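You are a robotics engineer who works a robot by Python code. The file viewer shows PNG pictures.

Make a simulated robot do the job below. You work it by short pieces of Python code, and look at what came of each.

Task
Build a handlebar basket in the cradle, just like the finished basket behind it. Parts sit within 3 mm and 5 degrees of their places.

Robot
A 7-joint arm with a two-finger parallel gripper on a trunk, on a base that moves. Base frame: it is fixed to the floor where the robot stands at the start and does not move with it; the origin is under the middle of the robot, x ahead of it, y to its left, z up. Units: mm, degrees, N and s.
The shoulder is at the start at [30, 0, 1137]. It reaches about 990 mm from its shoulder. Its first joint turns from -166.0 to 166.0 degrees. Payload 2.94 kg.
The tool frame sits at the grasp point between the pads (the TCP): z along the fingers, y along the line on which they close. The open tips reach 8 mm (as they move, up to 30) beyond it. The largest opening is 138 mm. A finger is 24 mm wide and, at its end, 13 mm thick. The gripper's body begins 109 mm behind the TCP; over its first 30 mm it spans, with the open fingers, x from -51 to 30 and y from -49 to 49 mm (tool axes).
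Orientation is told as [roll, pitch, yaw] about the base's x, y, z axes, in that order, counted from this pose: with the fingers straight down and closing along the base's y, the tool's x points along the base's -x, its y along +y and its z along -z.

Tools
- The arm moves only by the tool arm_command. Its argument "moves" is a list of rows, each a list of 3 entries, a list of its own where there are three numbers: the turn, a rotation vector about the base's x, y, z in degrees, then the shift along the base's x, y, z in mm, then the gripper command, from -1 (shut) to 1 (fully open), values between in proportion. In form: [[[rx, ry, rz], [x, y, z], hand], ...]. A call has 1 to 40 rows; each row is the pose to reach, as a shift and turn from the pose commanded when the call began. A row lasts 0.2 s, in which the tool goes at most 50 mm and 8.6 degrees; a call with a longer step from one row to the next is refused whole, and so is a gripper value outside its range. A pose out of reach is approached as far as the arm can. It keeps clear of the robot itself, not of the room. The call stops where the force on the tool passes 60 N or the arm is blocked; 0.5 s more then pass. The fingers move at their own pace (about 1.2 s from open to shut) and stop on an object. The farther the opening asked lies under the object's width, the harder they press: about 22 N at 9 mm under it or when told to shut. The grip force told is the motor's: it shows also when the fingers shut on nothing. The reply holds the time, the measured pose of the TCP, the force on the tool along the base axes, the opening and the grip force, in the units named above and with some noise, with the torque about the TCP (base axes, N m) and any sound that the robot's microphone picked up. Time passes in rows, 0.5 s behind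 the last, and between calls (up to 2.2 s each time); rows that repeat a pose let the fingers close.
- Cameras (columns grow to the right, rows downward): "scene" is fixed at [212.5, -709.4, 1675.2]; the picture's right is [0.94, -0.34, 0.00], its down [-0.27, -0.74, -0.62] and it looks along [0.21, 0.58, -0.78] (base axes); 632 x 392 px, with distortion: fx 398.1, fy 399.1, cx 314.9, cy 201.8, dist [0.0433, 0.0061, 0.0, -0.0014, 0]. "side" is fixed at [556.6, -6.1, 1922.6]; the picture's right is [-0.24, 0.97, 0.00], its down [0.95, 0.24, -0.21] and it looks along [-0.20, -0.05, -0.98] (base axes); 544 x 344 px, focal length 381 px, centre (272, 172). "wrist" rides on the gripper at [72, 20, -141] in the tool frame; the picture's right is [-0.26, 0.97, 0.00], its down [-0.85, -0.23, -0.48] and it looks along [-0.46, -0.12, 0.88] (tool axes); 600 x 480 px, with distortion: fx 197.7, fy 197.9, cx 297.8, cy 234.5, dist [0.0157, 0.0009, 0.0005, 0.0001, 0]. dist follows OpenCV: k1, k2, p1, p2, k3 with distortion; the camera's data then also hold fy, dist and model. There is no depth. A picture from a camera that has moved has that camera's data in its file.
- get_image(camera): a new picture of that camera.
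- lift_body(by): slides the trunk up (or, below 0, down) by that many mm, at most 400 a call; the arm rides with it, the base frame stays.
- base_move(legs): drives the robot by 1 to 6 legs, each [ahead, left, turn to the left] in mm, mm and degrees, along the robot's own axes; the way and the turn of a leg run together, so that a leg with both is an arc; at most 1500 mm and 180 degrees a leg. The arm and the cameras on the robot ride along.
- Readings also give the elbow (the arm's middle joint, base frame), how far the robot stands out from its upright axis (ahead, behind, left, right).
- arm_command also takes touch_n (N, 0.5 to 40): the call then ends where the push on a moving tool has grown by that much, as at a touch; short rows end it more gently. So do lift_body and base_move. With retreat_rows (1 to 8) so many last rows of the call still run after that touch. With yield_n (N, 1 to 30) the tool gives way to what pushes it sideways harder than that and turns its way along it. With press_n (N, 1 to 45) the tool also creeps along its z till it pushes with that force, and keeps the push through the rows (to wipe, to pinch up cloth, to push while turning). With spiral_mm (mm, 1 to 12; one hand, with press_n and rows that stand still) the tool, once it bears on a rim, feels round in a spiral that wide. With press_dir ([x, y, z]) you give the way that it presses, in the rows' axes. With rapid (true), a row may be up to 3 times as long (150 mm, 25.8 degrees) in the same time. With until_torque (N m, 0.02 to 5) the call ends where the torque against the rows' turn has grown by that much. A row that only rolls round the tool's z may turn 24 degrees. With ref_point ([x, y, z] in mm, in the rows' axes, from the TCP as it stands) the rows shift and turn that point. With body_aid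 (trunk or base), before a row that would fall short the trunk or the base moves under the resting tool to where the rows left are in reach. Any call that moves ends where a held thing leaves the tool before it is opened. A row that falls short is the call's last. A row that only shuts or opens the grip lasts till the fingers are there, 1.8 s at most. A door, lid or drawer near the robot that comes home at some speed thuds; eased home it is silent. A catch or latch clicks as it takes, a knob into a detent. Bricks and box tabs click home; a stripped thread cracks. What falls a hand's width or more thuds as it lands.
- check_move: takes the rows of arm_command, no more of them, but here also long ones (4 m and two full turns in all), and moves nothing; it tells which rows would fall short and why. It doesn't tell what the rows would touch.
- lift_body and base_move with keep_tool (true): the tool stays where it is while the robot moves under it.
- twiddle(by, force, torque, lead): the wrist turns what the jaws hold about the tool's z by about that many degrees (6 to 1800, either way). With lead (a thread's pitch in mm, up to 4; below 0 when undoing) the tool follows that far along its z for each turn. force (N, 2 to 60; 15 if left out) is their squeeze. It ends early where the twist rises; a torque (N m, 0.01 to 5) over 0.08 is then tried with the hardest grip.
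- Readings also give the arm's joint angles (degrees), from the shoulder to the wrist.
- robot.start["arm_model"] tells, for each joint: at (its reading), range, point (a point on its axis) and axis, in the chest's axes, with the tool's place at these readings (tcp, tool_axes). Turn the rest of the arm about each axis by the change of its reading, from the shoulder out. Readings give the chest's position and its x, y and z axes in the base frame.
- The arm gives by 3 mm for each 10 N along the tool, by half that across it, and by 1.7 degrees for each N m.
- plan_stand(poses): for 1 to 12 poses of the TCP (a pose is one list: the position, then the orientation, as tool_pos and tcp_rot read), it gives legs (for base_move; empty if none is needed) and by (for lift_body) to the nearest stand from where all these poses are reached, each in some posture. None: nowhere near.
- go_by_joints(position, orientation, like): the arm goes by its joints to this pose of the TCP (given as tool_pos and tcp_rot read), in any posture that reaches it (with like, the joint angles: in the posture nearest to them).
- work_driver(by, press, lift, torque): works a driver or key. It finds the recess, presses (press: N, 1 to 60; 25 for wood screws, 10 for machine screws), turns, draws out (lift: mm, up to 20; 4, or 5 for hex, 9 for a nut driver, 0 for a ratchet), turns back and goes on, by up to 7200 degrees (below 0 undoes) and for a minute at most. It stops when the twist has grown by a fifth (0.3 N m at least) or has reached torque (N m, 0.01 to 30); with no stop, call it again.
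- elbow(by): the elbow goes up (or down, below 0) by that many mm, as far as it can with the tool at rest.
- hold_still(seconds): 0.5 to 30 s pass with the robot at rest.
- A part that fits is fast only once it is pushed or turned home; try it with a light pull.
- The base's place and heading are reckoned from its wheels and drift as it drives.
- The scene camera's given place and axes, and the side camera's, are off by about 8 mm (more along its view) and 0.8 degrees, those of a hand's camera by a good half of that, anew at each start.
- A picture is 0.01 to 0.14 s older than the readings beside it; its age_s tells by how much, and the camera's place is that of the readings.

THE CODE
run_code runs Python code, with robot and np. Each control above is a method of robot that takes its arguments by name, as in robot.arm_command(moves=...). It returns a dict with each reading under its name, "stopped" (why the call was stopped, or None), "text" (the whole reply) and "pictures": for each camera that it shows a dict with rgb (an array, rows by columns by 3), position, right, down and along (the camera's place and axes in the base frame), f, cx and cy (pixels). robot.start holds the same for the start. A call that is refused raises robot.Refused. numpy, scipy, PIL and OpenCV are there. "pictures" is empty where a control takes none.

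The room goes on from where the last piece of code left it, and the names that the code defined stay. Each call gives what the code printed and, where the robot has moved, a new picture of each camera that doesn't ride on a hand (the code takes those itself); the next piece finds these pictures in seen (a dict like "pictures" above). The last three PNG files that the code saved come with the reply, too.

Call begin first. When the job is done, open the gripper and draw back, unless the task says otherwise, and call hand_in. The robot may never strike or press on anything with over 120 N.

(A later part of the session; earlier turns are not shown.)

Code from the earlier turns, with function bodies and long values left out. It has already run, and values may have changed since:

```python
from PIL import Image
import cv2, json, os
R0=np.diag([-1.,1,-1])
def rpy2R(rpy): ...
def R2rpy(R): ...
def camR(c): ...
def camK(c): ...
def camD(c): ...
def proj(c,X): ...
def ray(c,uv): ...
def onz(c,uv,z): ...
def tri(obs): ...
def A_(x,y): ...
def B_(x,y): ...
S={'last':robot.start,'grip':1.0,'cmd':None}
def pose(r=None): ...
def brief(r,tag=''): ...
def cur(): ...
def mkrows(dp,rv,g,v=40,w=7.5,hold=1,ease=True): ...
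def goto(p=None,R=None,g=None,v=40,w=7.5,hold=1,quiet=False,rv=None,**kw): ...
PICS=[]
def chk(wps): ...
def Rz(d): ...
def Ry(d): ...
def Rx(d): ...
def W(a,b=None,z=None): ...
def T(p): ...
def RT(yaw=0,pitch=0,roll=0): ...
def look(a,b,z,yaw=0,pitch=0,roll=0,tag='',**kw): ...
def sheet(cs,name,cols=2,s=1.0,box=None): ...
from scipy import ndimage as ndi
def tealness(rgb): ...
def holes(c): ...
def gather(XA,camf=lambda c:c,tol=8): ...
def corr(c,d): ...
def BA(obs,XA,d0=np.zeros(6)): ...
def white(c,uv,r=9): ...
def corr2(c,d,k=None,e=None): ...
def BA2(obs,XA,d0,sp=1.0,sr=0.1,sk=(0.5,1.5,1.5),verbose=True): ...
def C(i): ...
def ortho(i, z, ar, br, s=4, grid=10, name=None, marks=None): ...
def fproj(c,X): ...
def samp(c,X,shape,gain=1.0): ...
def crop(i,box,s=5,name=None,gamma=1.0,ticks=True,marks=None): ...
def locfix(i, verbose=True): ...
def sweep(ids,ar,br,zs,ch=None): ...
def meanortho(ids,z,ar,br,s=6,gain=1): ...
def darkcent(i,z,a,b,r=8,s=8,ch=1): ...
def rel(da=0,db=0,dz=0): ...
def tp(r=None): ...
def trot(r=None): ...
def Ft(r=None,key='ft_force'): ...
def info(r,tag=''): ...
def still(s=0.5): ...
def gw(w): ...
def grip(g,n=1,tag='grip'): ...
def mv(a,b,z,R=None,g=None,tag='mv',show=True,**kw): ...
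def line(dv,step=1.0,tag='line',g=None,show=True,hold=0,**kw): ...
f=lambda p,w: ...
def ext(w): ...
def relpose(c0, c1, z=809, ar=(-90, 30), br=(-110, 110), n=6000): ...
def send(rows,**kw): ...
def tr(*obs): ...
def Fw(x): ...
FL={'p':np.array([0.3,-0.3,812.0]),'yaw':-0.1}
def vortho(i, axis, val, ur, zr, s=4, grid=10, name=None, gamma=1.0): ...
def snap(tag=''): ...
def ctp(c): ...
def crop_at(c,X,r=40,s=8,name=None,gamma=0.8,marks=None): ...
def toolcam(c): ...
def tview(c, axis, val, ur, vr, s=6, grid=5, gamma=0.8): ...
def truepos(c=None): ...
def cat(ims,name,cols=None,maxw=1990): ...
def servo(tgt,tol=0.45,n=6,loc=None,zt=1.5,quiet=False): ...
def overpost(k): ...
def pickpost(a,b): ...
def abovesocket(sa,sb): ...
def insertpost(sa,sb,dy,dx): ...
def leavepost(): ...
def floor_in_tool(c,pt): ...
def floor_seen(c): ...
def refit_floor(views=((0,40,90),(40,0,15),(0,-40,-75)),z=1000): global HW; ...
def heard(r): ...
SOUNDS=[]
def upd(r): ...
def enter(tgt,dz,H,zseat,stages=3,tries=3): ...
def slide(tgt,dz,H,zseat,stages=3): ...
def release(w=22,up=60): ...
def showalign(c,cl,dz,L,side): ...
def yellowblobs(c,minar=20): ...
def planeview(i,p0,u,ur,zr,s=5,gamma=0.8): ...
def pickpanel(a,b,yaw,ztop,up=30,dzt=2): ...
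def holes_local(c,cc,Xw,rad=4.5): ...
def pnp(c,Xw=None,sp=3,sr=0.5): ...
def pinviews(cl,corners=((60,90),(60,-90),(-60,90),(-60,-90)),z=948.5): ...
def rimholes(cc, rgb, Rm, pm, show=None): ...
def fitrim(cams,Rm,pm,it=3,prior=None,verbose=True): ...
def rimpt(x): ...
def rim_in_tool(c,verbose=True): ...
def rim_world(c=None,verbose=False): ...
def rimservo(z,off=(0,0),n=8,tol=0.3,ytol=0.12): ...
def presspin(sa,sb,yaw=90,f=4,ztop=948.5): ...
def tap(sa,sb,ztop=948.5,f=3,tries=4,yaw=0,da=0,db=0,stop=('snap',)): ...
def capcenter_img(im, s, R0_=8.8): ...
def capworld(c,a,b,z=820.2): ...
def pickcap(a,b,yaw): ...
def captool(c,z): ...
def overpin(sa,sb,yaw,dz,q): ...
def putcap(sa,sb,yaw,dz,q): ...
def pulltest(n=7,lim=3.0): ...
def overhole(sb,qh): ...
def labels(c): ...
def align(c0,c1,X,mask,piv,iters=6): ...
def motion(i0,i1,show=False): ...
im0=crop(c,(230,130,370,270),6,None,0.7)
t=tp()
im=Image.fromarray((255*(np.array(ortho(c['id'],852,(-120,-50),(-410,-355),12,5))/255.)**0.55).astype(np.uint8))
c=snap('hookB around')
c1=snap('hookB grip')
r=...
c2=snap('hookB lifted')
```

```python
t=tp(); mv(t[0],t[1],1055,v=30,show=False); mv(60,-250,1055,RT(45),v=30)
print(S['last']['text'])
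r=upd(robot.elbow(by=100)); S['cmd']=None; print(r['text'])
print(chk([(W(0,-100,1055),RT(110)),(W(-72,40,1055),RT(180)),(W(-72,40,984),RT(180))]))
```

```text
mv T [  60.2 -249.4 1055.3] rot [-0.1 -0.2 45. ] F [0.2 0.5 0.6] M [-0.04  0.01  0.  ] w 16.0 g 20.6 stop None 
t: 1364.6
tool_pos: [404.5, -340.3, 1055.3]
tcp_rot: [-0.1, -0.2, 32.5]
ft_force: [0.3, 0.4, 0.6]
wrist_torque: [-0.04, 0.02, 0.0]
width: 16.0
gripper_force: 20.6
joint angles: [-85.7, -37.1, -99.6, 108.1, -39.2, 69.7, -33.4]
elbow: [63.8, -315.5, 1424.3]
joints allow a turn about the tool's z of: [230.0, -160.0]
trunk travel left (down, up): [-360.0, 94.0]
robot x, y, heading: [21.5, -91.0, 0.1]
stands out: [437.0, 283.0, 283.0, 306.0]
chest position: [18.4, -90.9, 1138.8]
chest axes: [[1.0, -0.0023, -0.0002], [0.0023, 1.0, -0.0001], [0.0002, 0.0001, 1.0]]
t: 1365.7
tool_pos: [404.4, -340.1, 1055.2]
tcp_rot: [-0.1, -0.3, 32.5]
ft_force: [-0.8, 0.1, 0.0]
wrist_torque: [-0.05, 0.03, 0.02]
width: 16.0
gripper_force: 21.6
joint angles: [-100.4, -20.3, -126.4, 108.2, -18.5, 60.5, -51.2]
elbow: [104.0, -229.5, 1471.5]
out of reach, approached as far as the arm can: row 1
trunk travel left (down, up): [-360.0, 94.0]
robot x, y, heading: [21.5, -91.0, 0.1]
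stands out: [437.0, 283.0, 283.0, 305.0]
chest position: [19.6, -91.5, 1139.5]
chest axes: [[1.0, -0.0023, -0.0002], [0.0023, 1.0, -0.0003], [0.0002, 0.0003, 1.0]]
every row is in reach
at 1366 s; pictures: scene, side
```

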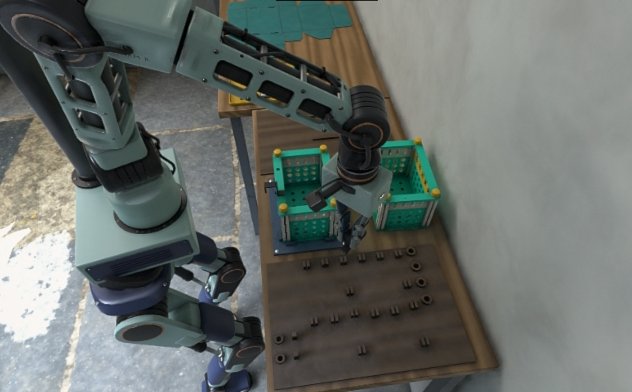

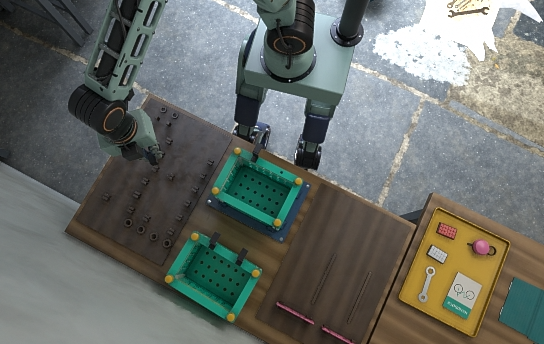

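```python
ph=T(Fw([-62.5,40,0])); tg=ph[:2]+np.array([-10.25,-0.2]); yaw=180+FL['yaw']
mv(0,-100,1055,RT(110),v=30,show=False); mv(tg[0],tg[1],1055,RT(yaw),v=30,show=False); mv(tg[0],tg[1],1018,RT(yaw),v=10,hold=2)
c=snap('over hole B'); print(c['id'],floor_seen(c),truepos(c),'tg',tg,ph); print(S['last']['text'])
cat([crop(c,(230,130,370,270),6,None,0.7),ortho(c['id'],937.7,(-80,-30),(20,60),16,5,marks=[ph[:2]])],'a.png',2)
```

```text
mv T [ -72.8   39.2 1017.8] rot [   0.     0.  -179.9] F [ 0.3 -0.  -0.1] M [ 0.03 -0.04  0.01] w 16.0 g 20.8 stop None 
433 [  0.14  -0.74 811.56  -0.1   18.  ] (array([ -72.08,   40.68, 1018.23]), 18, np.float64(0.05)) tg [-72.09  40.48] [-61.84  40.68 812.  ]
t: 1372.9
tool_pos: [337.0, -29.7, 1017.8]
tcp_rot: [0.0, 0.0, 167.6]
ft_force: [0.3, 0.0, 0.5]
mean force: [0.28, -0.1, -0.11]
wrist_torque: [0.02, -0.05, 0.01]
width: 16.0
gripper_force: 20.8
joint angles: [-97.1, -18.8, -76.1, 135.7, -23.5, 51.4, -130.8]
elbow: [96.7, -198.7, 1482.1]
joints allow a turn about the tool's z of: [320.0, -90.0]
trunk travel left (down, up): [-360.0, 94.0]
robot x, y, heading: [21.5, -91.0, 0.1]
stands out: [410.0, 283.0, 283.0, 283.0]
chest position: [19.3, -90.9, 1140.6]
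chest axes: [[1.0, -0.0023, 0.0], [0.0023, 1.0, 0.0], [0.0, 0.0, 1.0]]
at 1373 s; pictures: scene, side, a.png
```

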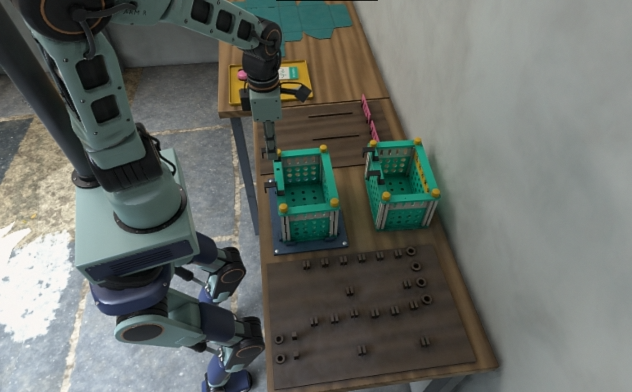

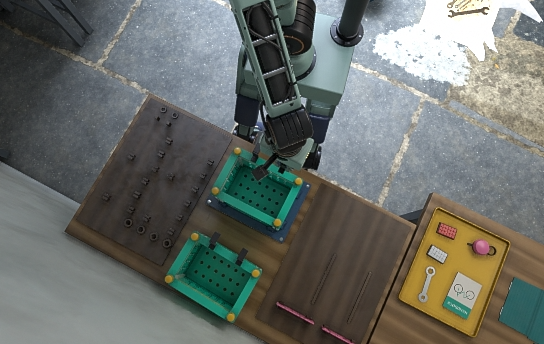

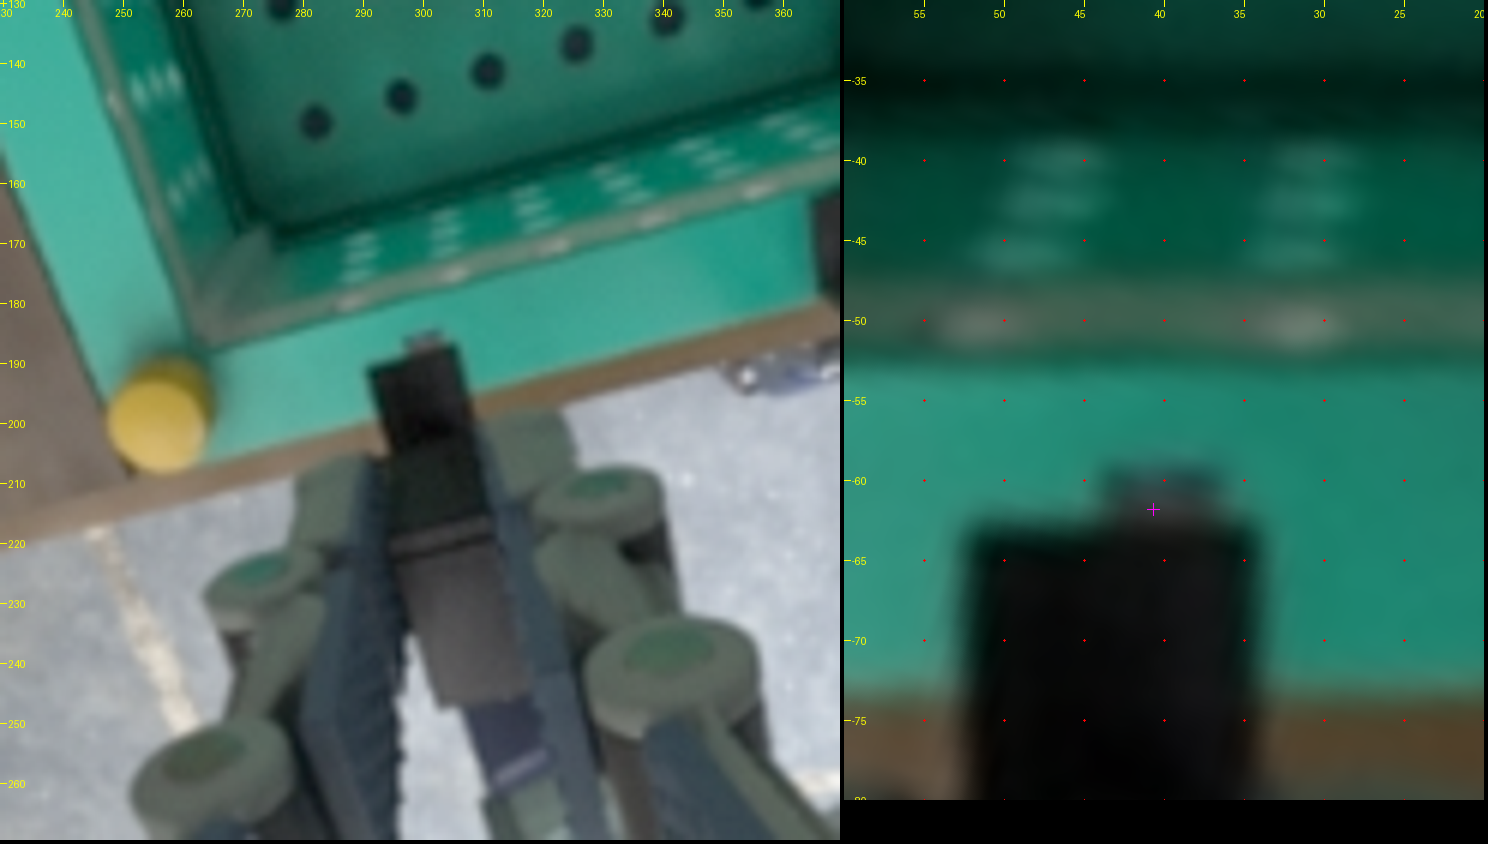

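```python
tg=np.array([-72.4,40.0])
servo([tg[0],tg[1],993.5],tol=0.4,n=7)
r=line((0,0,-6.5),0.25,touch_n=2.5); c=snap('hookB in'); print(truepos(c),tg)
cat([crop(c,(250,160,350,260),8,None,0.7),ortho(c['id'],937.7,(-80,-40),(20,60),16,5,marks=[ph[:2]])],'a.png',2)
```

```text
servo [ -72.06   40.67 1018.23] 18 0.05 err [ -0.34  -0.67 -24.73]
  servo [-72.57  40.43 994.66] 18 0.04 err [ 0.17 -0.43 -1.16]
  servo [-72.73  40.23 994.62] 18 0.05 err [ 0.33 -0.23 -1.12]
line T [-71.6  40.4 986.3] rot [   0.     0.  -179.9] F [-1.1  0.6 -0.4] M [0.   0.03 0.  ] w 16.0 g 21.0 stop None 
(array([-71.73,  39.92, 987.35]), 18, np.float64(0.05)) [-72.4  40. ]
at 1381 s; pictures: scene, side, a.png
```

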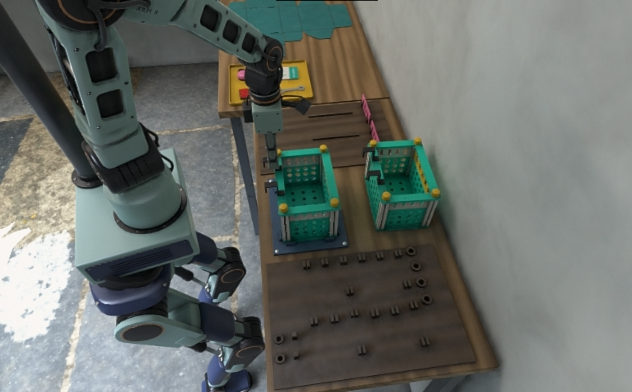

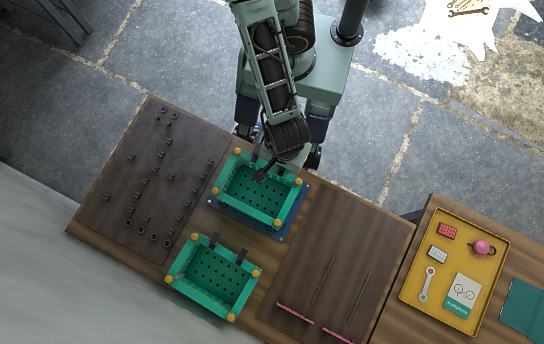

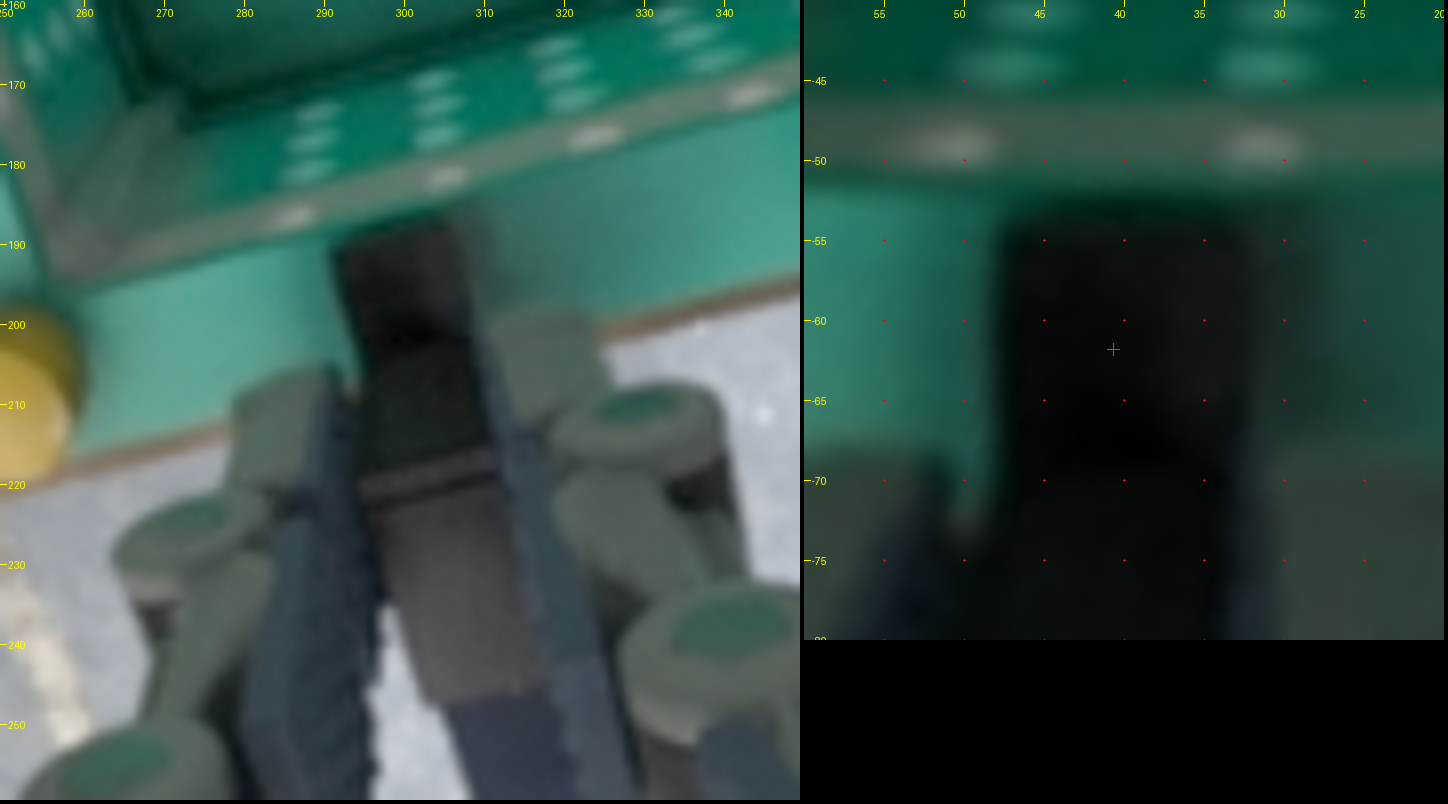

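```python
r=line((-0.5,0.2,-1),0.2,hold=3); print(truepos())
r=line((0,0,-5),0.15,touch_n=4); print(truepos()); info(still(0.6))
```

```text
line T [-72.3  38.3 985. ] rot [   0.     0.  -179.9] F [-0.1  0.2  0.1] M [-0.02 -0.01  0.01] w 16.0 g 21.0 stop None 
(array([-72.68,  40.32, 986.13]), 18, np.float64(0.05))
   SOUND (1386.6, ['heard: snap'], array([-73.,  39., 984.]))
line T [-73.2  39.  984.3] rot [   0.     0.  -179.8] F [ 1.3 -0.2  0.2] M [-0.05 -0.01  0.04] w 16.0 g 20.7 stop stopped in row 16: the force on the tool changed by as much as was asked; the commanded pose now lies on the row's line, as far along as the tool got heard: snap
(array([-72.57,  40.37, 984.69]), 18, np.float64(0.04))
 T [-73.2  39.  984.3] rot [   0.     0.  -179.8] F [0.5 0.5 0.7] M [-0.04 -0.05  0.04] w 16.0 g 20.9 stop None
at 1387 s; pictures: scene, side
```

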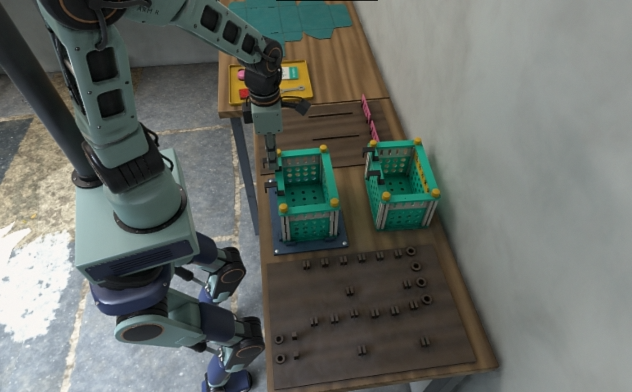

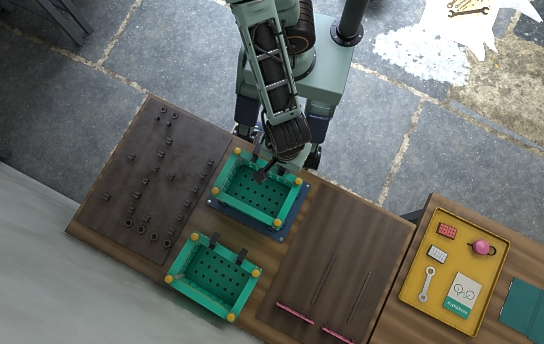

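```python
r=grip(gw(26),2)
r=line((0,0,32),3,touch_n=3,hold=1); assert r['stopped'] is None
t=tp(); mv(t[0],t[1],1040,show=False)
def tapcap(sa,sb,yaw,f=3.5,tries=2,ztop=951.7):
    p=T(Fw([sa,sb,0])); z=ztop+ext(0); t=tp()
    if np.hypot(t[0]-p[0],t[1]-p[1])>5:
        mv(t[0],t[1],1040,show=False); mv(p[0],p[1],1040,RT(yaw),g=gw(2),show=False); mv(p[0],p[1],z+15,RT(yaw),v=15,show=False)
    out=[]
    for k in range(tries):
        mv(p[0],p[1],z+4,RT(yaw),v=5,show=False)
        r=line((0,0,-8),0.22,touch_n=f,tag='tap %d %d'%(sa,sb)); h=heard(r)
        r2=line((0,0,6),2,show=False); h+=heard(r2); out.append(h)
        if h and h[-1].split()[-1]=='snap': break
    line((0,0,12),6,show=False); return out
mv(-60,90,1040,RT(90),g=gw(2),show=False); mv(-50,80,1040,show=False)
print(tapcap(-60,90,90))
print(tapcap(-60,-90,0))
```

```text
grip T [-73.3  39.  984.2] rot [   0.     0.  -179.8] F [ 0.2  0.  -0.1] M [-0.01 -0.02  0.02] w 25.8 g 0.0 stop None 
line T [ -72.5   40.1 1015.4] rot [   0.     0.  -179.8] F [-0.   0.1 -0.6] M [-0.    0.01  0.02] w 25.8 g 0.1 stop None 
Traceback (most recent call last):
  File "code138", line 16, in <module>
    print(tapcap(-60,90,90))
          ~~~~~~^^^^^^^^^^^
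  File "code138", line 5, in tapcap
    p=T(Fw([sa,sb,0])); z=ztop+ext(0); t=tp()
                               ~~~^^^
  File "code21", line 5, in ext
    def ext(w): return float(f(TIPP,np.array(w,float))-809.0)
                             ~^^^^^^^^^^^^^^^^^^^^^^^^
TypeError: 'str' object is not callable
at 1395 s; pictures: scene, side
```

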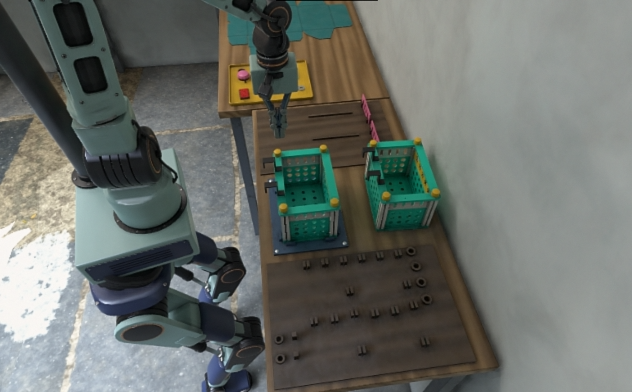

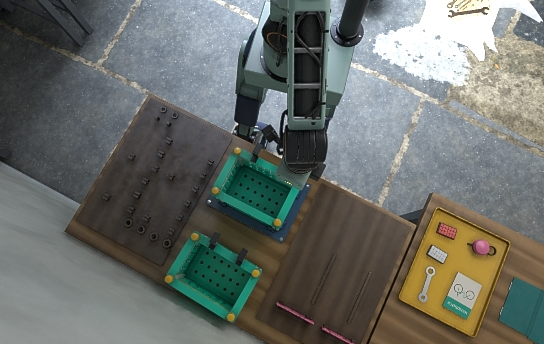

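```python
def ext(w): return float(np.interp(w,[0,10,20,40,138],[24.6,26.4,27.7,29,5.7]))
print(tapcap(-60,90,90))
print(tapcap(-60,-90,0))
```

```text
tap -60 90 T [-58.8  89.6 978. ] rot [ 0.1  0.1 90. ] F [-0.2  0.6 -0.4] M [-0.03  0.    0.01] w 0.0 g 16.0 stop stopped in row 16: the force on the tool changed by as much as was asked; the commanded pose now lies on the row's line, as far along as the tool got 
tap -60 90 T [-58.5  91.4 977.6] rot [ 0.2 -0.2 90.1] F [-0.7  0.2  0.2] M [-0.03 -0.02 -0.04] w 0.0 g 15.6 stop stopped in row 17: the force on the tool changed by as much as was asked; the commanded pose now lies on the row's line, as far along as the tool got 
[[], []]
tap -60 -90 T [-60.1 -89.2 977.5] rot [ 0.1 -0.1  0.2] F [-0.4  0.5  0.4] M [-0.    0.01  0.02] w 0.0 g 15.9 stop stopped in row 13: the force on the tool changed by as much as was asked; the commanded pose now lies on the row's line, as far along as the tool got 
tap -60 -90 T [-58.8 -89.2 977.8] rot [ 0.1 -0.1  0.2] F [-0.4  0.8  1.5] M [ 0.   -0.01  0.03] w 0.0 g 15.9 stop stopped in row 19: the force on the tool changed by as much as was asked; the commanded pose now lies on the row's line, as far along as the tool got 
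[[], []]
at 1428 s; pictures: scene, side
```

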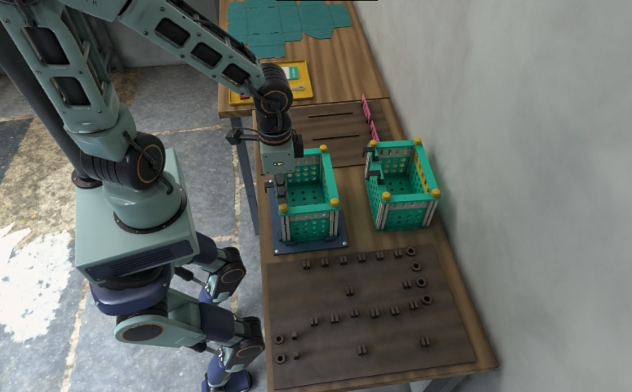

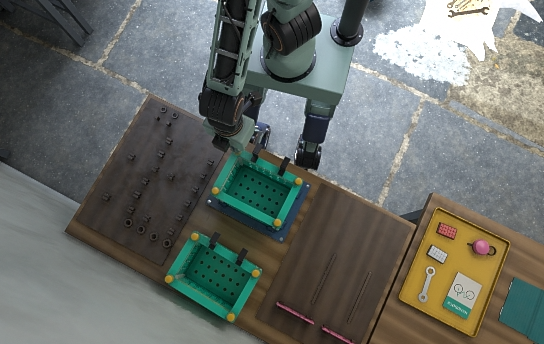

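```python
print(tapcap(60,-90,0))
print(tapcap(60,90,0))
```

```text
tap 60 -90 T [ 61.6 -90.2 976.6] rot [-0.1  0.1 -0.1] F [-0.1 -0.3  0.6] M [-0.01  0.03  0.02] w 0.0 g 16.4 stop stopped in row 21: the force on the tool changed by as much as was asked; the commanded pose now lies on the row's line, as far along as the tool got 
tap 60 -90 T [ 60.4 -89.8 977.9] rot [-0.1  0.1 -0.1] F [ 0.9 -0.2  0.1] M [0.02 0.03 0.02] w 0.0 g 16.6 stop stopped in row 13: the force on the tool changed by as much as was asked; the commanded pose now lies on the row's line, as far along as the tool got 
[[], []]
tap 60 90 T [ 60.8  89.8 978.3] rot [-0.1 -0.4  0.1] F [0.2 0.1 0.2] M [-0.02 -0.02  0.  ] w 0.0 g 15.6 stop stopped in row 17: the force on the tool changed by as much as was asked; the commanded pose now lies on the row's line, as far along as the tool got 
tap 60 90 T [ 59.3  90.4 978.6] rot [-0.2  0.2 -0. ] F [-0.6 -0.   1.1] M [ 0.02 -0.01  0.04] w 0.0 g 16.5 stop stopped in row 17: the force on the tool changed by as much as was asked; the commanded pose now lies on the row's line, as far along as the tool got 
[[], []]
at 1462 s; pictures: scene, side
```

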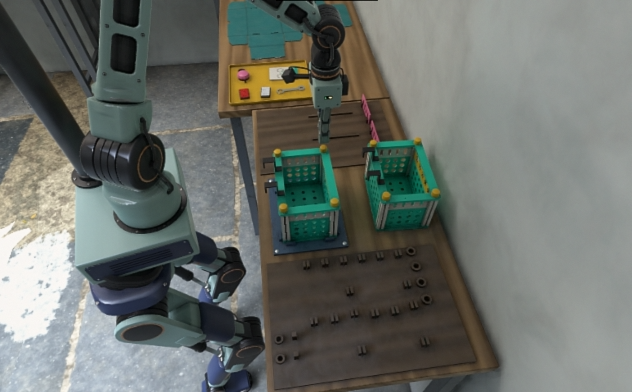

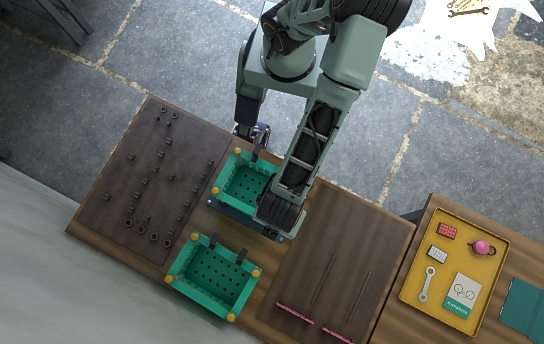

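```python
def captest(sa,sb,yaw):
    p=T(Fw([sa,sb,0])); off=Rz(yaw)@R0@np.array([-0.3,0.15,0]); tg=p[:2]-off[:2]; t=tp(); n0=len(SOUNDS)
    mv(t[0],t[1],1040,show=False); mv(tg[0],tg[1],1040,RT(yaw),g=gw(28),show=False); mv(tg[0],tg[1],990,RT(yaw),v=15,show=False)
    servo([tg[0],tg[1],990],tol=0.6,n=3,quiet=True)
    r=line((0,0,-20.5),2,touch_n=3,show=False,hold=1); assert r['stopped'] is None
    for k in range(7):
        pp=truepos()[0]; e=tg[0]-pp[0]
        if abs(e)<0.3: break
        line((0.7*e,0,0),0.3,show=False,hold=2)
    print('at',pp,'tg',tg)
    grip(gw(22)); r=grip(gw(14.5),2); info(still(0.5))
    c0=snap('pull0'); p0=truepos(c0)[0]; tot=0
    for k in range(9):
        r=line((0,0,0.4),0.2,hold=3,show=False); tot+=0.4; c=snap('pull'); F=Ft(r,'mean force' if 'mean force' in r else 'ft_force'); d=truepos(c)[0]-p0; print(k,d.round(2),F.round(2))
        if F[2]<-3.8 or np.hypot(F[0],F[1])>2.5 or heard(r) or d[2]>0.55: break
    motion(c0['id'],c['id']); return tot,c0,c
def capdown(tot):
    r=line((0,0,-tot-0.3),0.2,touch_n=7,hold=2); grip(gw(28),2); r=line((0,0,25),4,touch_n=3,show=False); assert r['stopped'] is None
tot,c0,c=captest(60,90,90)
```

```text
at [ 60.82  89.95 969.63] tg [60.76 90.49]
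grip T [ 60.5  89.  968.6] rot [ 0.1  0.1 90. ] F [ 0.  -0.1  0.2] M [-0.01  0.03  0.02] w 22.0 g 0.1 stop None 
grip T [ 60.5  89.  968.5] rot [ 0.   0.1 90. ] F [-0.2  0.  -0. ] M [-0.01 -0.   -0.05] w 18.2 g 8.2 stop None 
 T [ 60.5  89.  968.5] rot [ 0.   0.1 90. ] F [-0.  -0.   0.2] M [-0.03 -0.02 -0.02] w 18.2 g 8.0 stop None 
   SOUND (1478.9, ['heard: pop'], array([ 61.,  90., 971.]))
0 [ 0.26 -0.12  2.41] [-0.15 -0.17 -0.12]
448 449 hand moved [ 0.15 -0.06  2.36] n [63796, 11969, 11506, 7453]
   floor centre [-0.01 -0.01 -0.1 ] rot [-0.03  0.05  0.02] +- [0.01 0.01 0.05 0.06 0.07 0.01] dz NR,FR,FL,NL [np.float64(-0.0), np.float64(-0.1), np.float64(-0.21), np.float64(-0.1)]
   wall centre [ 0.04 -0.13  0.01] rot [ 0.09  0.02 -0.03] +- [0.02 0.02 0.04 0.02 0.02 0.01] dz NR,FR,FL,NL [np.float64(-0.1), np.float64(-0.14), np.float64(0.13), np.float64(0.17)]
   rim centre [-0.03 -0.16  0.  ] rot [0.04 0.04 0.01] +- [0.02 0.03 0.02 0.02 0.01 0.01] dz NR,FR,FL,NL [np.float64(-0.02), np.float64(-0.1), np.float64(0.02), np.float64(0.11)]
at 1479 s; pictures: scene, side
```

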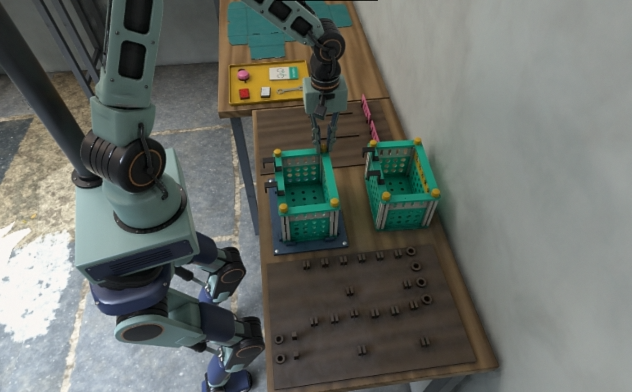

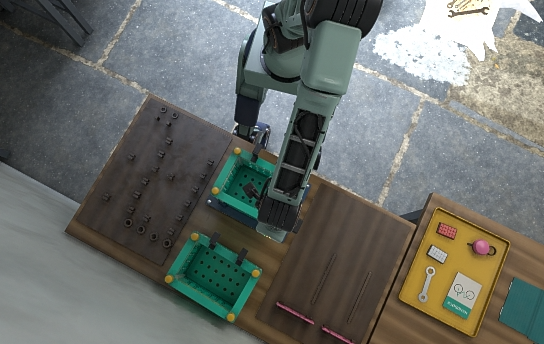

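```python
print(S['last']['text'])
r=line((0,0,-5),0.15,touch_n=4.5); print(truepos()); info(still(0.6))
```

```text
t: 1478.9
tool_pos: [479.1, -9.1, 971.2]
tcp_rot: [0.0, 0.1, 77.5]
ft_force: [-0.8, 0.0, 0.3]
mean force: [-0.18, -0.13, -0.12]
wrist_torque: [0.0, -0.02, 0.01]
width: 18.2
gripper_force: 8.2
joint angles: [-38.7, 24.7, -33.4, 112.9, 18.0, 47.6, -82.3]
elbow: [198.7, 3.4, 1453.8]
joints allow a turn about the tool's z of: [290.0, -160.0]
trunk travel left (down, up): [-361.0, 93.0]
robot x, y, heading: [21.5, -91.0, 0.1]
stands out: [512.0, 283.0, 283.0, 283.0]
chest position: [19.2, -90.8, 1139.8]
chest axes: [[1.0, -0.0023, 0.0002], [0.0023, 1.0, 0.0001], [-0.0002, -0.0001, 1.0]]
heard: pop
line T [ 62.3  89.  969. ] rot [ 0.1  0.1 90. ] F [0.5 0.5 0.9] M [0.   0.   0.02] w 18.2 g 7.7 stop stopped in row 26: the force on the tool changed by as much as was asked; the commanded pose now lies on the row's line, as far along as the tool got 
(array([ 60.78,  90.13, 968.78]), 18, np.float64(0.05))
 T [ 62.3  89.  969. ] rot [ 0.1  0.1 90. ] F [ 0.1 -0.   0.4] M [-0.    0.01 -0.04] w 18.2 g 8.7 stop None
at 1485 s; pictures: scene, side
```

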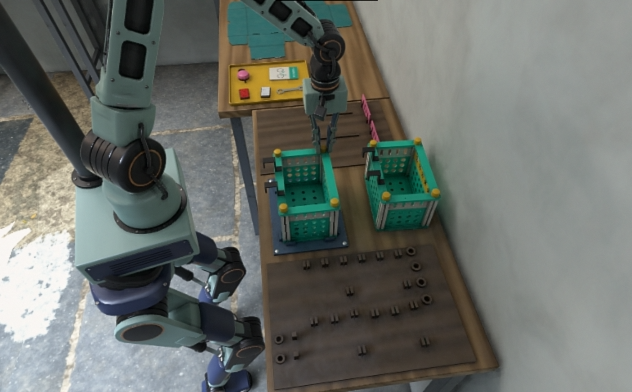

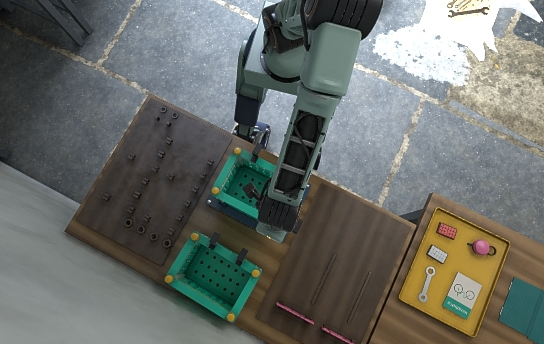

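```python
c=snap('now'); truepos(c)
cat([crop(PICS[i],(285,192,322,236),15,None,0.6) for i in (448,449,c['id'])],'a.png',3)
def capshift(i0,i1):
    f=lambda i:ndi.gaussian_filter(PICS[i]['rgb'][...,0].astype(np.float32)-PICS[i]['rgb'][...,2],0.7)[196:232,290:318]
    M=np.eye(2,3,dtype=np.float32); cc,M=cv2.findTransformECC(f(i0),f(i1),M,cv2.MOTION_TRANSLATION,(3,100,1e-5),None,1); return M[:,2],cc
print(capshift(448,449),capshift(448,c['id']))
motion(448,c['id'])
```

```text
(array([-0.06, -0.19], dtype=float32), 0.997565275591111) (array([0.01, 0.03], dtype=float32), 0.99941472737211)
448 451 hand moved [ 0.01  0.03 -0.51] n [63796, 11969, 11506, 7453]
   floor centre [-0.01 -0.02  0.01] rot [ 0.02 -0.03 -0.01] +- [0.01 0.01 0.04 0.04 0.06 0.01] dz NR,FR,FL,NL [np.float64(-0.06), np.float64(-0.0), np.float64(0.07), np.float64(0.01)]
   wall centre [-0.01 -0.06 -0.08] rot [0.02 0.03 0.01] +- [0.01 0.01 0.03 0.02 0.01 0.01] dz NR,FR,FL,NL [np.float64(-0.07), np.float64(-0.14), np.float64(-0.08), np.float64(-0.01)]
   rim centre [-0.01 -0.08 -0.05] rot [-0.05  0.03 -0.01] +- [0.02 0.02 0.01 0.01 0.01 0.  ] dz NR,FR,FL,NL [np.float64(0.07), np.float64(0.01), np.float64(-0.16), np.float64(-0.1)]
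at 1485 s; pictures: a.png
```

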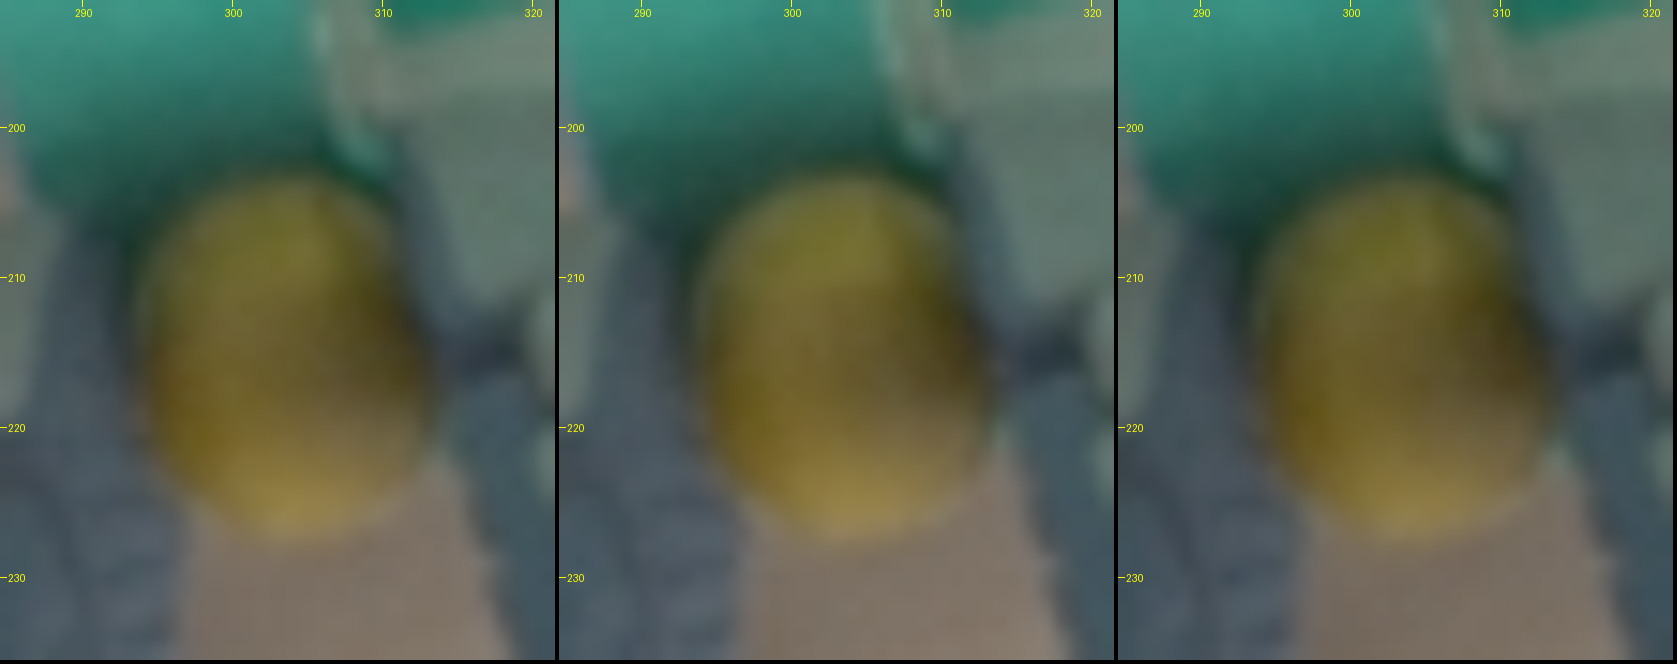

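```python
r=grip(gw(9),2)
r=line((0,0,-4),0.15,touch_n=7); print(truepos()); info(still(0.6))
```

```text
grip T [ 62.3  89.  969. ] rot [ 0.   0.1 90. ] F [ 0.1 -0.1  0.4] M [-0.03  0.01  0.03] w 18.2 g 21.9 stop None 
   SOUND (1490.8, ['heard: snap'], array([ 62.,  89., 969.]))
line T [ 62.2  89.  969.1] rot [ 0.1  0.1 90. ] F [-0.2  0.9  0.7] M [ 0.02  0.   -0.01] w 18.2 g 22.0 stop stopped in row 20: the force on the tool changed by as much as was asked; the commanded pose now lies on the row's line, as far along as the tool got heard: snap
(array([ 60.89,  90.23, 968.74]), 18, np.float64(0.06))
 T [ 62.3  89.  969.1] rot [ 0.1  0.2 90. ] F [-0.1 -0.3  0.4] M [0.02 0.   0.  ] w 18.2 g 21.9 stop None
at 1491 s; pictures: scene, side
```

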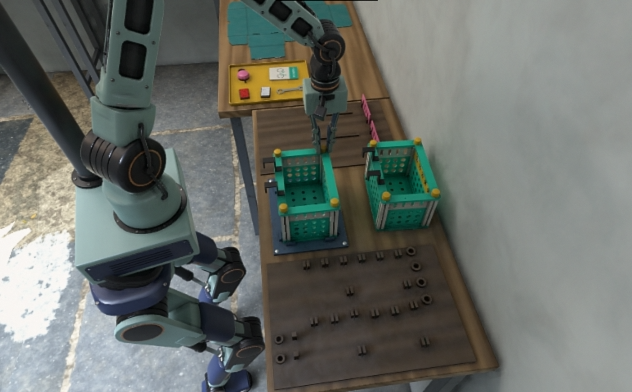

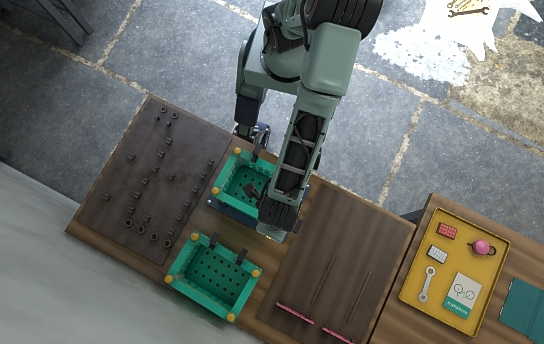

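```python
grip(gw(28),2); r=line((0,0,25),4,touch_n=3,show=False); assert r['stopped'] is None
print(tapcap(-60,90,90,f=7.5,tries=1))
print(tapcap(-60,-90,0,f=7.5,tries=1))
```

```text
grip T [ 62.3  89.  969.2] rot [ 0.1  0.2 90. ] F [0.1 0.6 0.2] M [0.03 0.01 0.  ] w 28.1 g 0.0 stop None 
tap -60 90 T [-58.6  90.7 977.5] rot [ 0.   0.1 90. ] F [-0.1  0.5  2.1] M [0.04 0.02 0.01] w 0.0 g 15.7 stop stopped in row 22: the force on the tool changed by as much as was asked; the commanded pose now lies on the row's line, as far along as the tool got 
[[]]
tap -60 -90 T [-58.1 -89.  977.7] rot [-0.1 -0.   0.2] F [ 0.2 -0.3 -0.3] M [-0.   -0.03  0.  ] w 0.0 g 15.9 stop stopped in row 26: the force on the tool changed by as much as was asked; the commanded pose now lies on the row's line, as far along as the tool got 
[[]]
at 1521 s; pictures: scene, side
```

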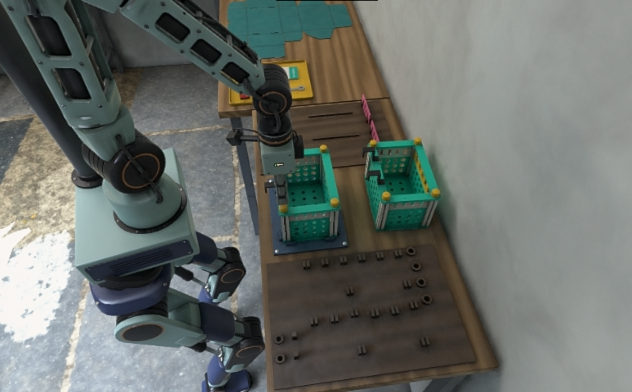

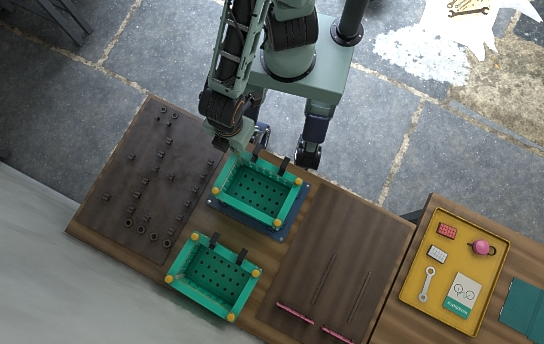

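```python
print(tapcap(60,-90,0,f=7.5,tries=1))
print(SOUNDS[-6:])
```

```text
tap 60 -90 T [ 61.5 -90.1 977.9] rot [-0.2  0.  -0.3] F [-0.5  0.3  1.5] M [-0.02 -0.    0.02] w 0.0 g 15.5 stop stopped in row 28: the force on the tool changed by as much as was asked; the commanded pose now lies on the row's line, as far along as the tool got 
[[]]
[(1205.5, ['heard: pop'], array([-59.,  89., 975.])), (1212.8, ['heard: snap, snap'], array([-59.,  89., 968.])), (1326.6, ['heard: snap, pop'], array([-72., -40., 983.])), (1386.6, ['heard: snap'], array([-73.,  39., 984.])), (1478.9, ['heard: pop'], array([ 61.,  90., 971.])), (1490.8, ['heard: snap'], array([ 62.,  89., 969.]))]
at 1534 s; pictures: scene, side
```

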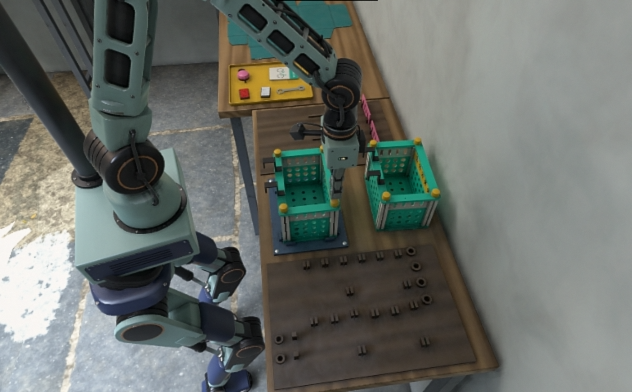

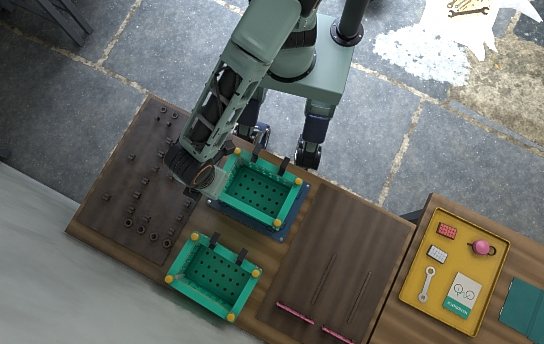

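```python
p=T(Fw([60,-90,0])); t=tp(); mv(t[0],t[1],1040,show=False); mv(p[0],p[1],1040,RT(-90),g=gw(28),show=False); mv(p[0],p[1],995,RT(-90),v=15,show=False,hold=2)
p0=truepos()[0]; print(p0)
for by in (0.3,0.3,0.3,0.5,-0.5,-0.9):
    try:
        r=upd(robot.lift_body(by=by)); S['cmd']=None; print(by,(truepos()[0]-p0).round(2),r['t'])
    except Exception as e: print(by,'refused',e); break
```

```text
[ 59.83 -88.51 994.93]
0.3 [-0.02  0.26  0.16] 1540.8
0.3 [0.04 0.1  1.07] 1541.5
0.3 [0.31 0.32 1.08] 1541.9
0.5 [0.25 0.3  1.14] 1542.4
-0.5 [0.2  0.44 1.13] 1542.9
-0.9 [0.03 0.45 0.35] 1543.4
at 1543 s; pictures: scene, side
```

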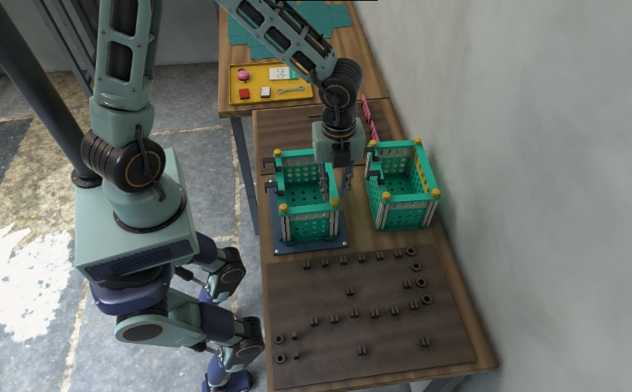

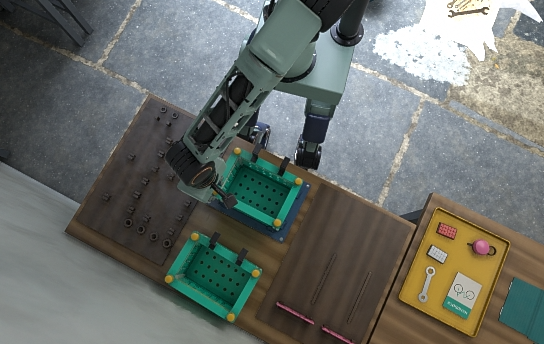

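```python
def captest(sa,sb,yaw,wg=16.8):
    p=T(Fw([sa,sb,0])); off=Rz(yaw)@R0@np.array([-0.3,0.15,0]); tg=p[:2]-off[:2]; t=tp()
    if np.hypot(*(t[:2]-tg))>5:
        mv(t[0],t[1],1040,show=False); mv(tg[0],tg[1],1040,RT(yaw),g=gw(28),show=False)
    mv(tg[0],tg[1],990,RT(yaw),v=15,show=False)
    servo([tg[0],tg[1],990],tol=0.6,n=3,quiet=True)
    r=line((0,0,-21.5),2,touch_n=3,show=False,hold=1); assert r['stopped'] is None
    for k in range(8):
        pp=truepos()[0]; e=tg[0]-pp[0]
        if abs(e)<0.35 and k>0: break
        line((0.7*e,0,0.6 if pp[2]<970.5 else 0),0.3,show=False,hold=2)
    print('at',pp,'tg',tg)
    grip(gw(22)); r=grip(gw(wg),2); info(still(0.5))
    return pull2()
def pull2(n=9):
    c0=snap('pull0'); p0=truepos(c0)[0]; tot=0
    for k in range(n):
        r=line((0,0,0.3),0.15,hold=4,show=False); tot+=0.3; c=snap('pull'); F=Ft(r,'mean force' if 'mean force' in r else 'ft_force'); d=truepos(c)[0]-p0; print(k,d.round(2),F.round(2),r['gripper_force'])
        if F[2]<-1.8 or np.hypot(F[0],F[1])>2.5 or heard(r) or d[2]>1.0: break
    motion(c0['id'],c['id']); print('cap slip px',capshift(c0['id'],c['id'])); return tot,c0,c
tot,c0,c=captest(60,-90,-90)
```

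```text
at [ 60.74 -88.45 969.76] tg [ 60.63 -88.91]
grip T [ 61.7 -88.6 970.3] rot [  0.1  -0.1 -89.9] F [0.3 0.  0.1] M [-0.02  0.03 -0.02] w 22.2 g 0.1 stop None 
grip T [ 61.6 -88.6 970.3] rot [  0.1  -0.1 -89.9] F [-0.1 -0.3 -0.5] M [ 0.01 -0.02 -0.01] w 19.1 g 3.5 stop None 
 T [ 61.6 -88.6 970.3] rot [  0.1  -0.1 -89.9] F [-0.4  0.3 -0.2] M [0.02 0.01 0.01] w 19.1 g 2.8 stop None 
0 [-0.02  0.04  0.11] [-0.62 -0.63 -0.34] 3.5
1 [-0.03  0.07  0.1 ] [-0.31  0.1  -0.01] 3.2
2 [-0.06  0.04  0.26] [-0.13 -0.05  0.13] 3.7
3 [-0.06  0.1   0.39] [-0.23  0.39  0.17] 3.1
4 [-0.06 -0.11  0.86] [-0.25  0.36 -0.24] 3.1
5 [-0.11 -0.35  1.18] [-2.15  1.11  0.2 ] 3.4
464 470 hand moved [ 0.18 -0.76  1.36] n [48458, 9089, 13128, 14268]
   floor centre [ 0.14 -0.59  0.26] rot [-0.1   0.02 -0.02] +- [0.03 0.02 0.09 0.07 0.09 0.02] dz NR,FR,FL,NL [np.float64(0.44), np.float64(0.41), np.float64(0.09), np.float64(0.12)]
   wall centre [ 0.03 -0.51 -0.09] rot [-0.02 -0.04 -0.  ] +- [0.02 0.02 0.03 0.01 0.01 0.01] dz NR,FR,FL,NL [np.float64(-0.09), np.float64(-0.02), np.float64(-0.09), np.float64(-0.17)]
   rim centre [ 0.06 -0.49 -0.08] rot [-0.03  0.02  0.01] +- [0.02 0.02 0.02 0.01 0.01 0.01] dz NR,FR,FL,NL [np.float64(-0.01), np.float64(-0.05), np.float64(-0.15), np.float64(-0.11)]
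cap slip px (array([-0.17, -0.73], dtype=float32), 0.9984844362279041)
at 1559 s; pictures: scene, side
```

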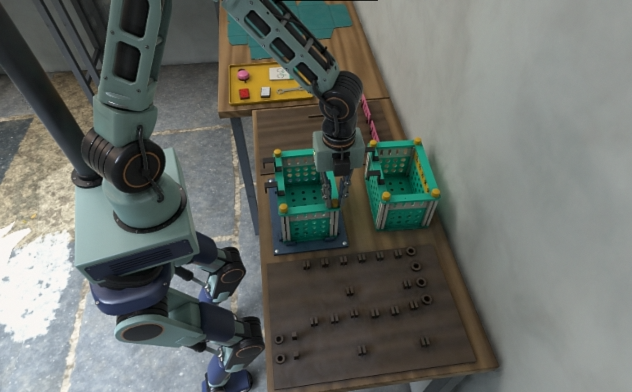

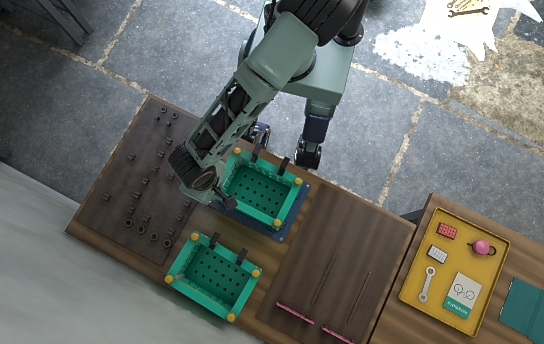

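```python
grip(gw(24),2)
for k in range(8):
    pp=truepos()[0]; e=60.4-pp[0]
    if abs(e)<0.3 and abs(pp[2]-970)<1.5: break
    line((0.7*e,0,0.5*(969.5-pp[2])),0.3,show=False,hold=2)
print(pp)
grip(gw(21)); r=grip(gw(11),2); info(still(0.5))
tot,c0,c=pull2()
```

```text
grip T [ 61.6 -89.8 970.3] rot [ -0.1  -0.1 -89.9] F [-0.5  0.1 -0.4] M [-0.03  0.    0.02] w 23.8 g 0.0 stop None 
[ 60.62 -88.98 970.64]
grip T [ 61.5 -89.8 970.2] rot [ -0.1  -0.1 -89.9] F [-0.1 -0.  -0.1] M [ 0.02 -0.03 -0.04] w 20.6 g 0.0 stop None 
grip T [ 61.5 -89.8 970.2] rot [  0.   -0.1 -89.9] F [-0.5  0.1 -0.2] M [ 0.02 -0.05  0.03] w 18.9 g 15.9 stop None 
 T [ 61.5 -89.8 970.2] rot [  0.   -0.1 -89.9] F [-0.2  0.4 -0.3] M [-0.   -0.04  0.  ] w 18.9 g 15.7 stop None 
   SOUND (1564.3, ['heard: pop'], array([ 62., -90., 973.]))
0 [ 0.4  -0.17  2.39] [-0.21  0.21  0.07] 15.7
472 473 hand moved [0.1  0.07 2.34] n [48204, 9002, 13078, 14040]
   floor centre [-0.08 -0.01 -0.14] rot [-0.11  0.14 -0.02] +- [0.02 0.02 0.09 0.07 0.09 0.02] dz NR,FR,FL,NL [np.float64(0.18), np.float64(-0.11), np.float64(-0.46), np.float64(-0.18)]
   wall centre [-0.13  0.04 -0.02] rot [-0.11 -0.07 -0.02] +- [0.02 0.02 0.03 0.01 0.01 0.01] dz NR,FR,FL,NL [np.float64(0.07), np.float64(0.22), np.float64(-0.11), np.float64(-0.26)]
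   rim centre [-0.09  0.12  0.09] rot [-0.08 -0.05 -0.05] +- [0.03 0.02 0.02 0.01 0.01 0.01] dz NR,FR,FL,NL [np.float64(0.15), np.float64(0.26), np.float64(0.03), np.float64(-0.09)]
cap slip px (array([ 0.04, -0.18], dtype=float32), 0.9979953027023927)
at 1564 s; pictures: scene, side
```

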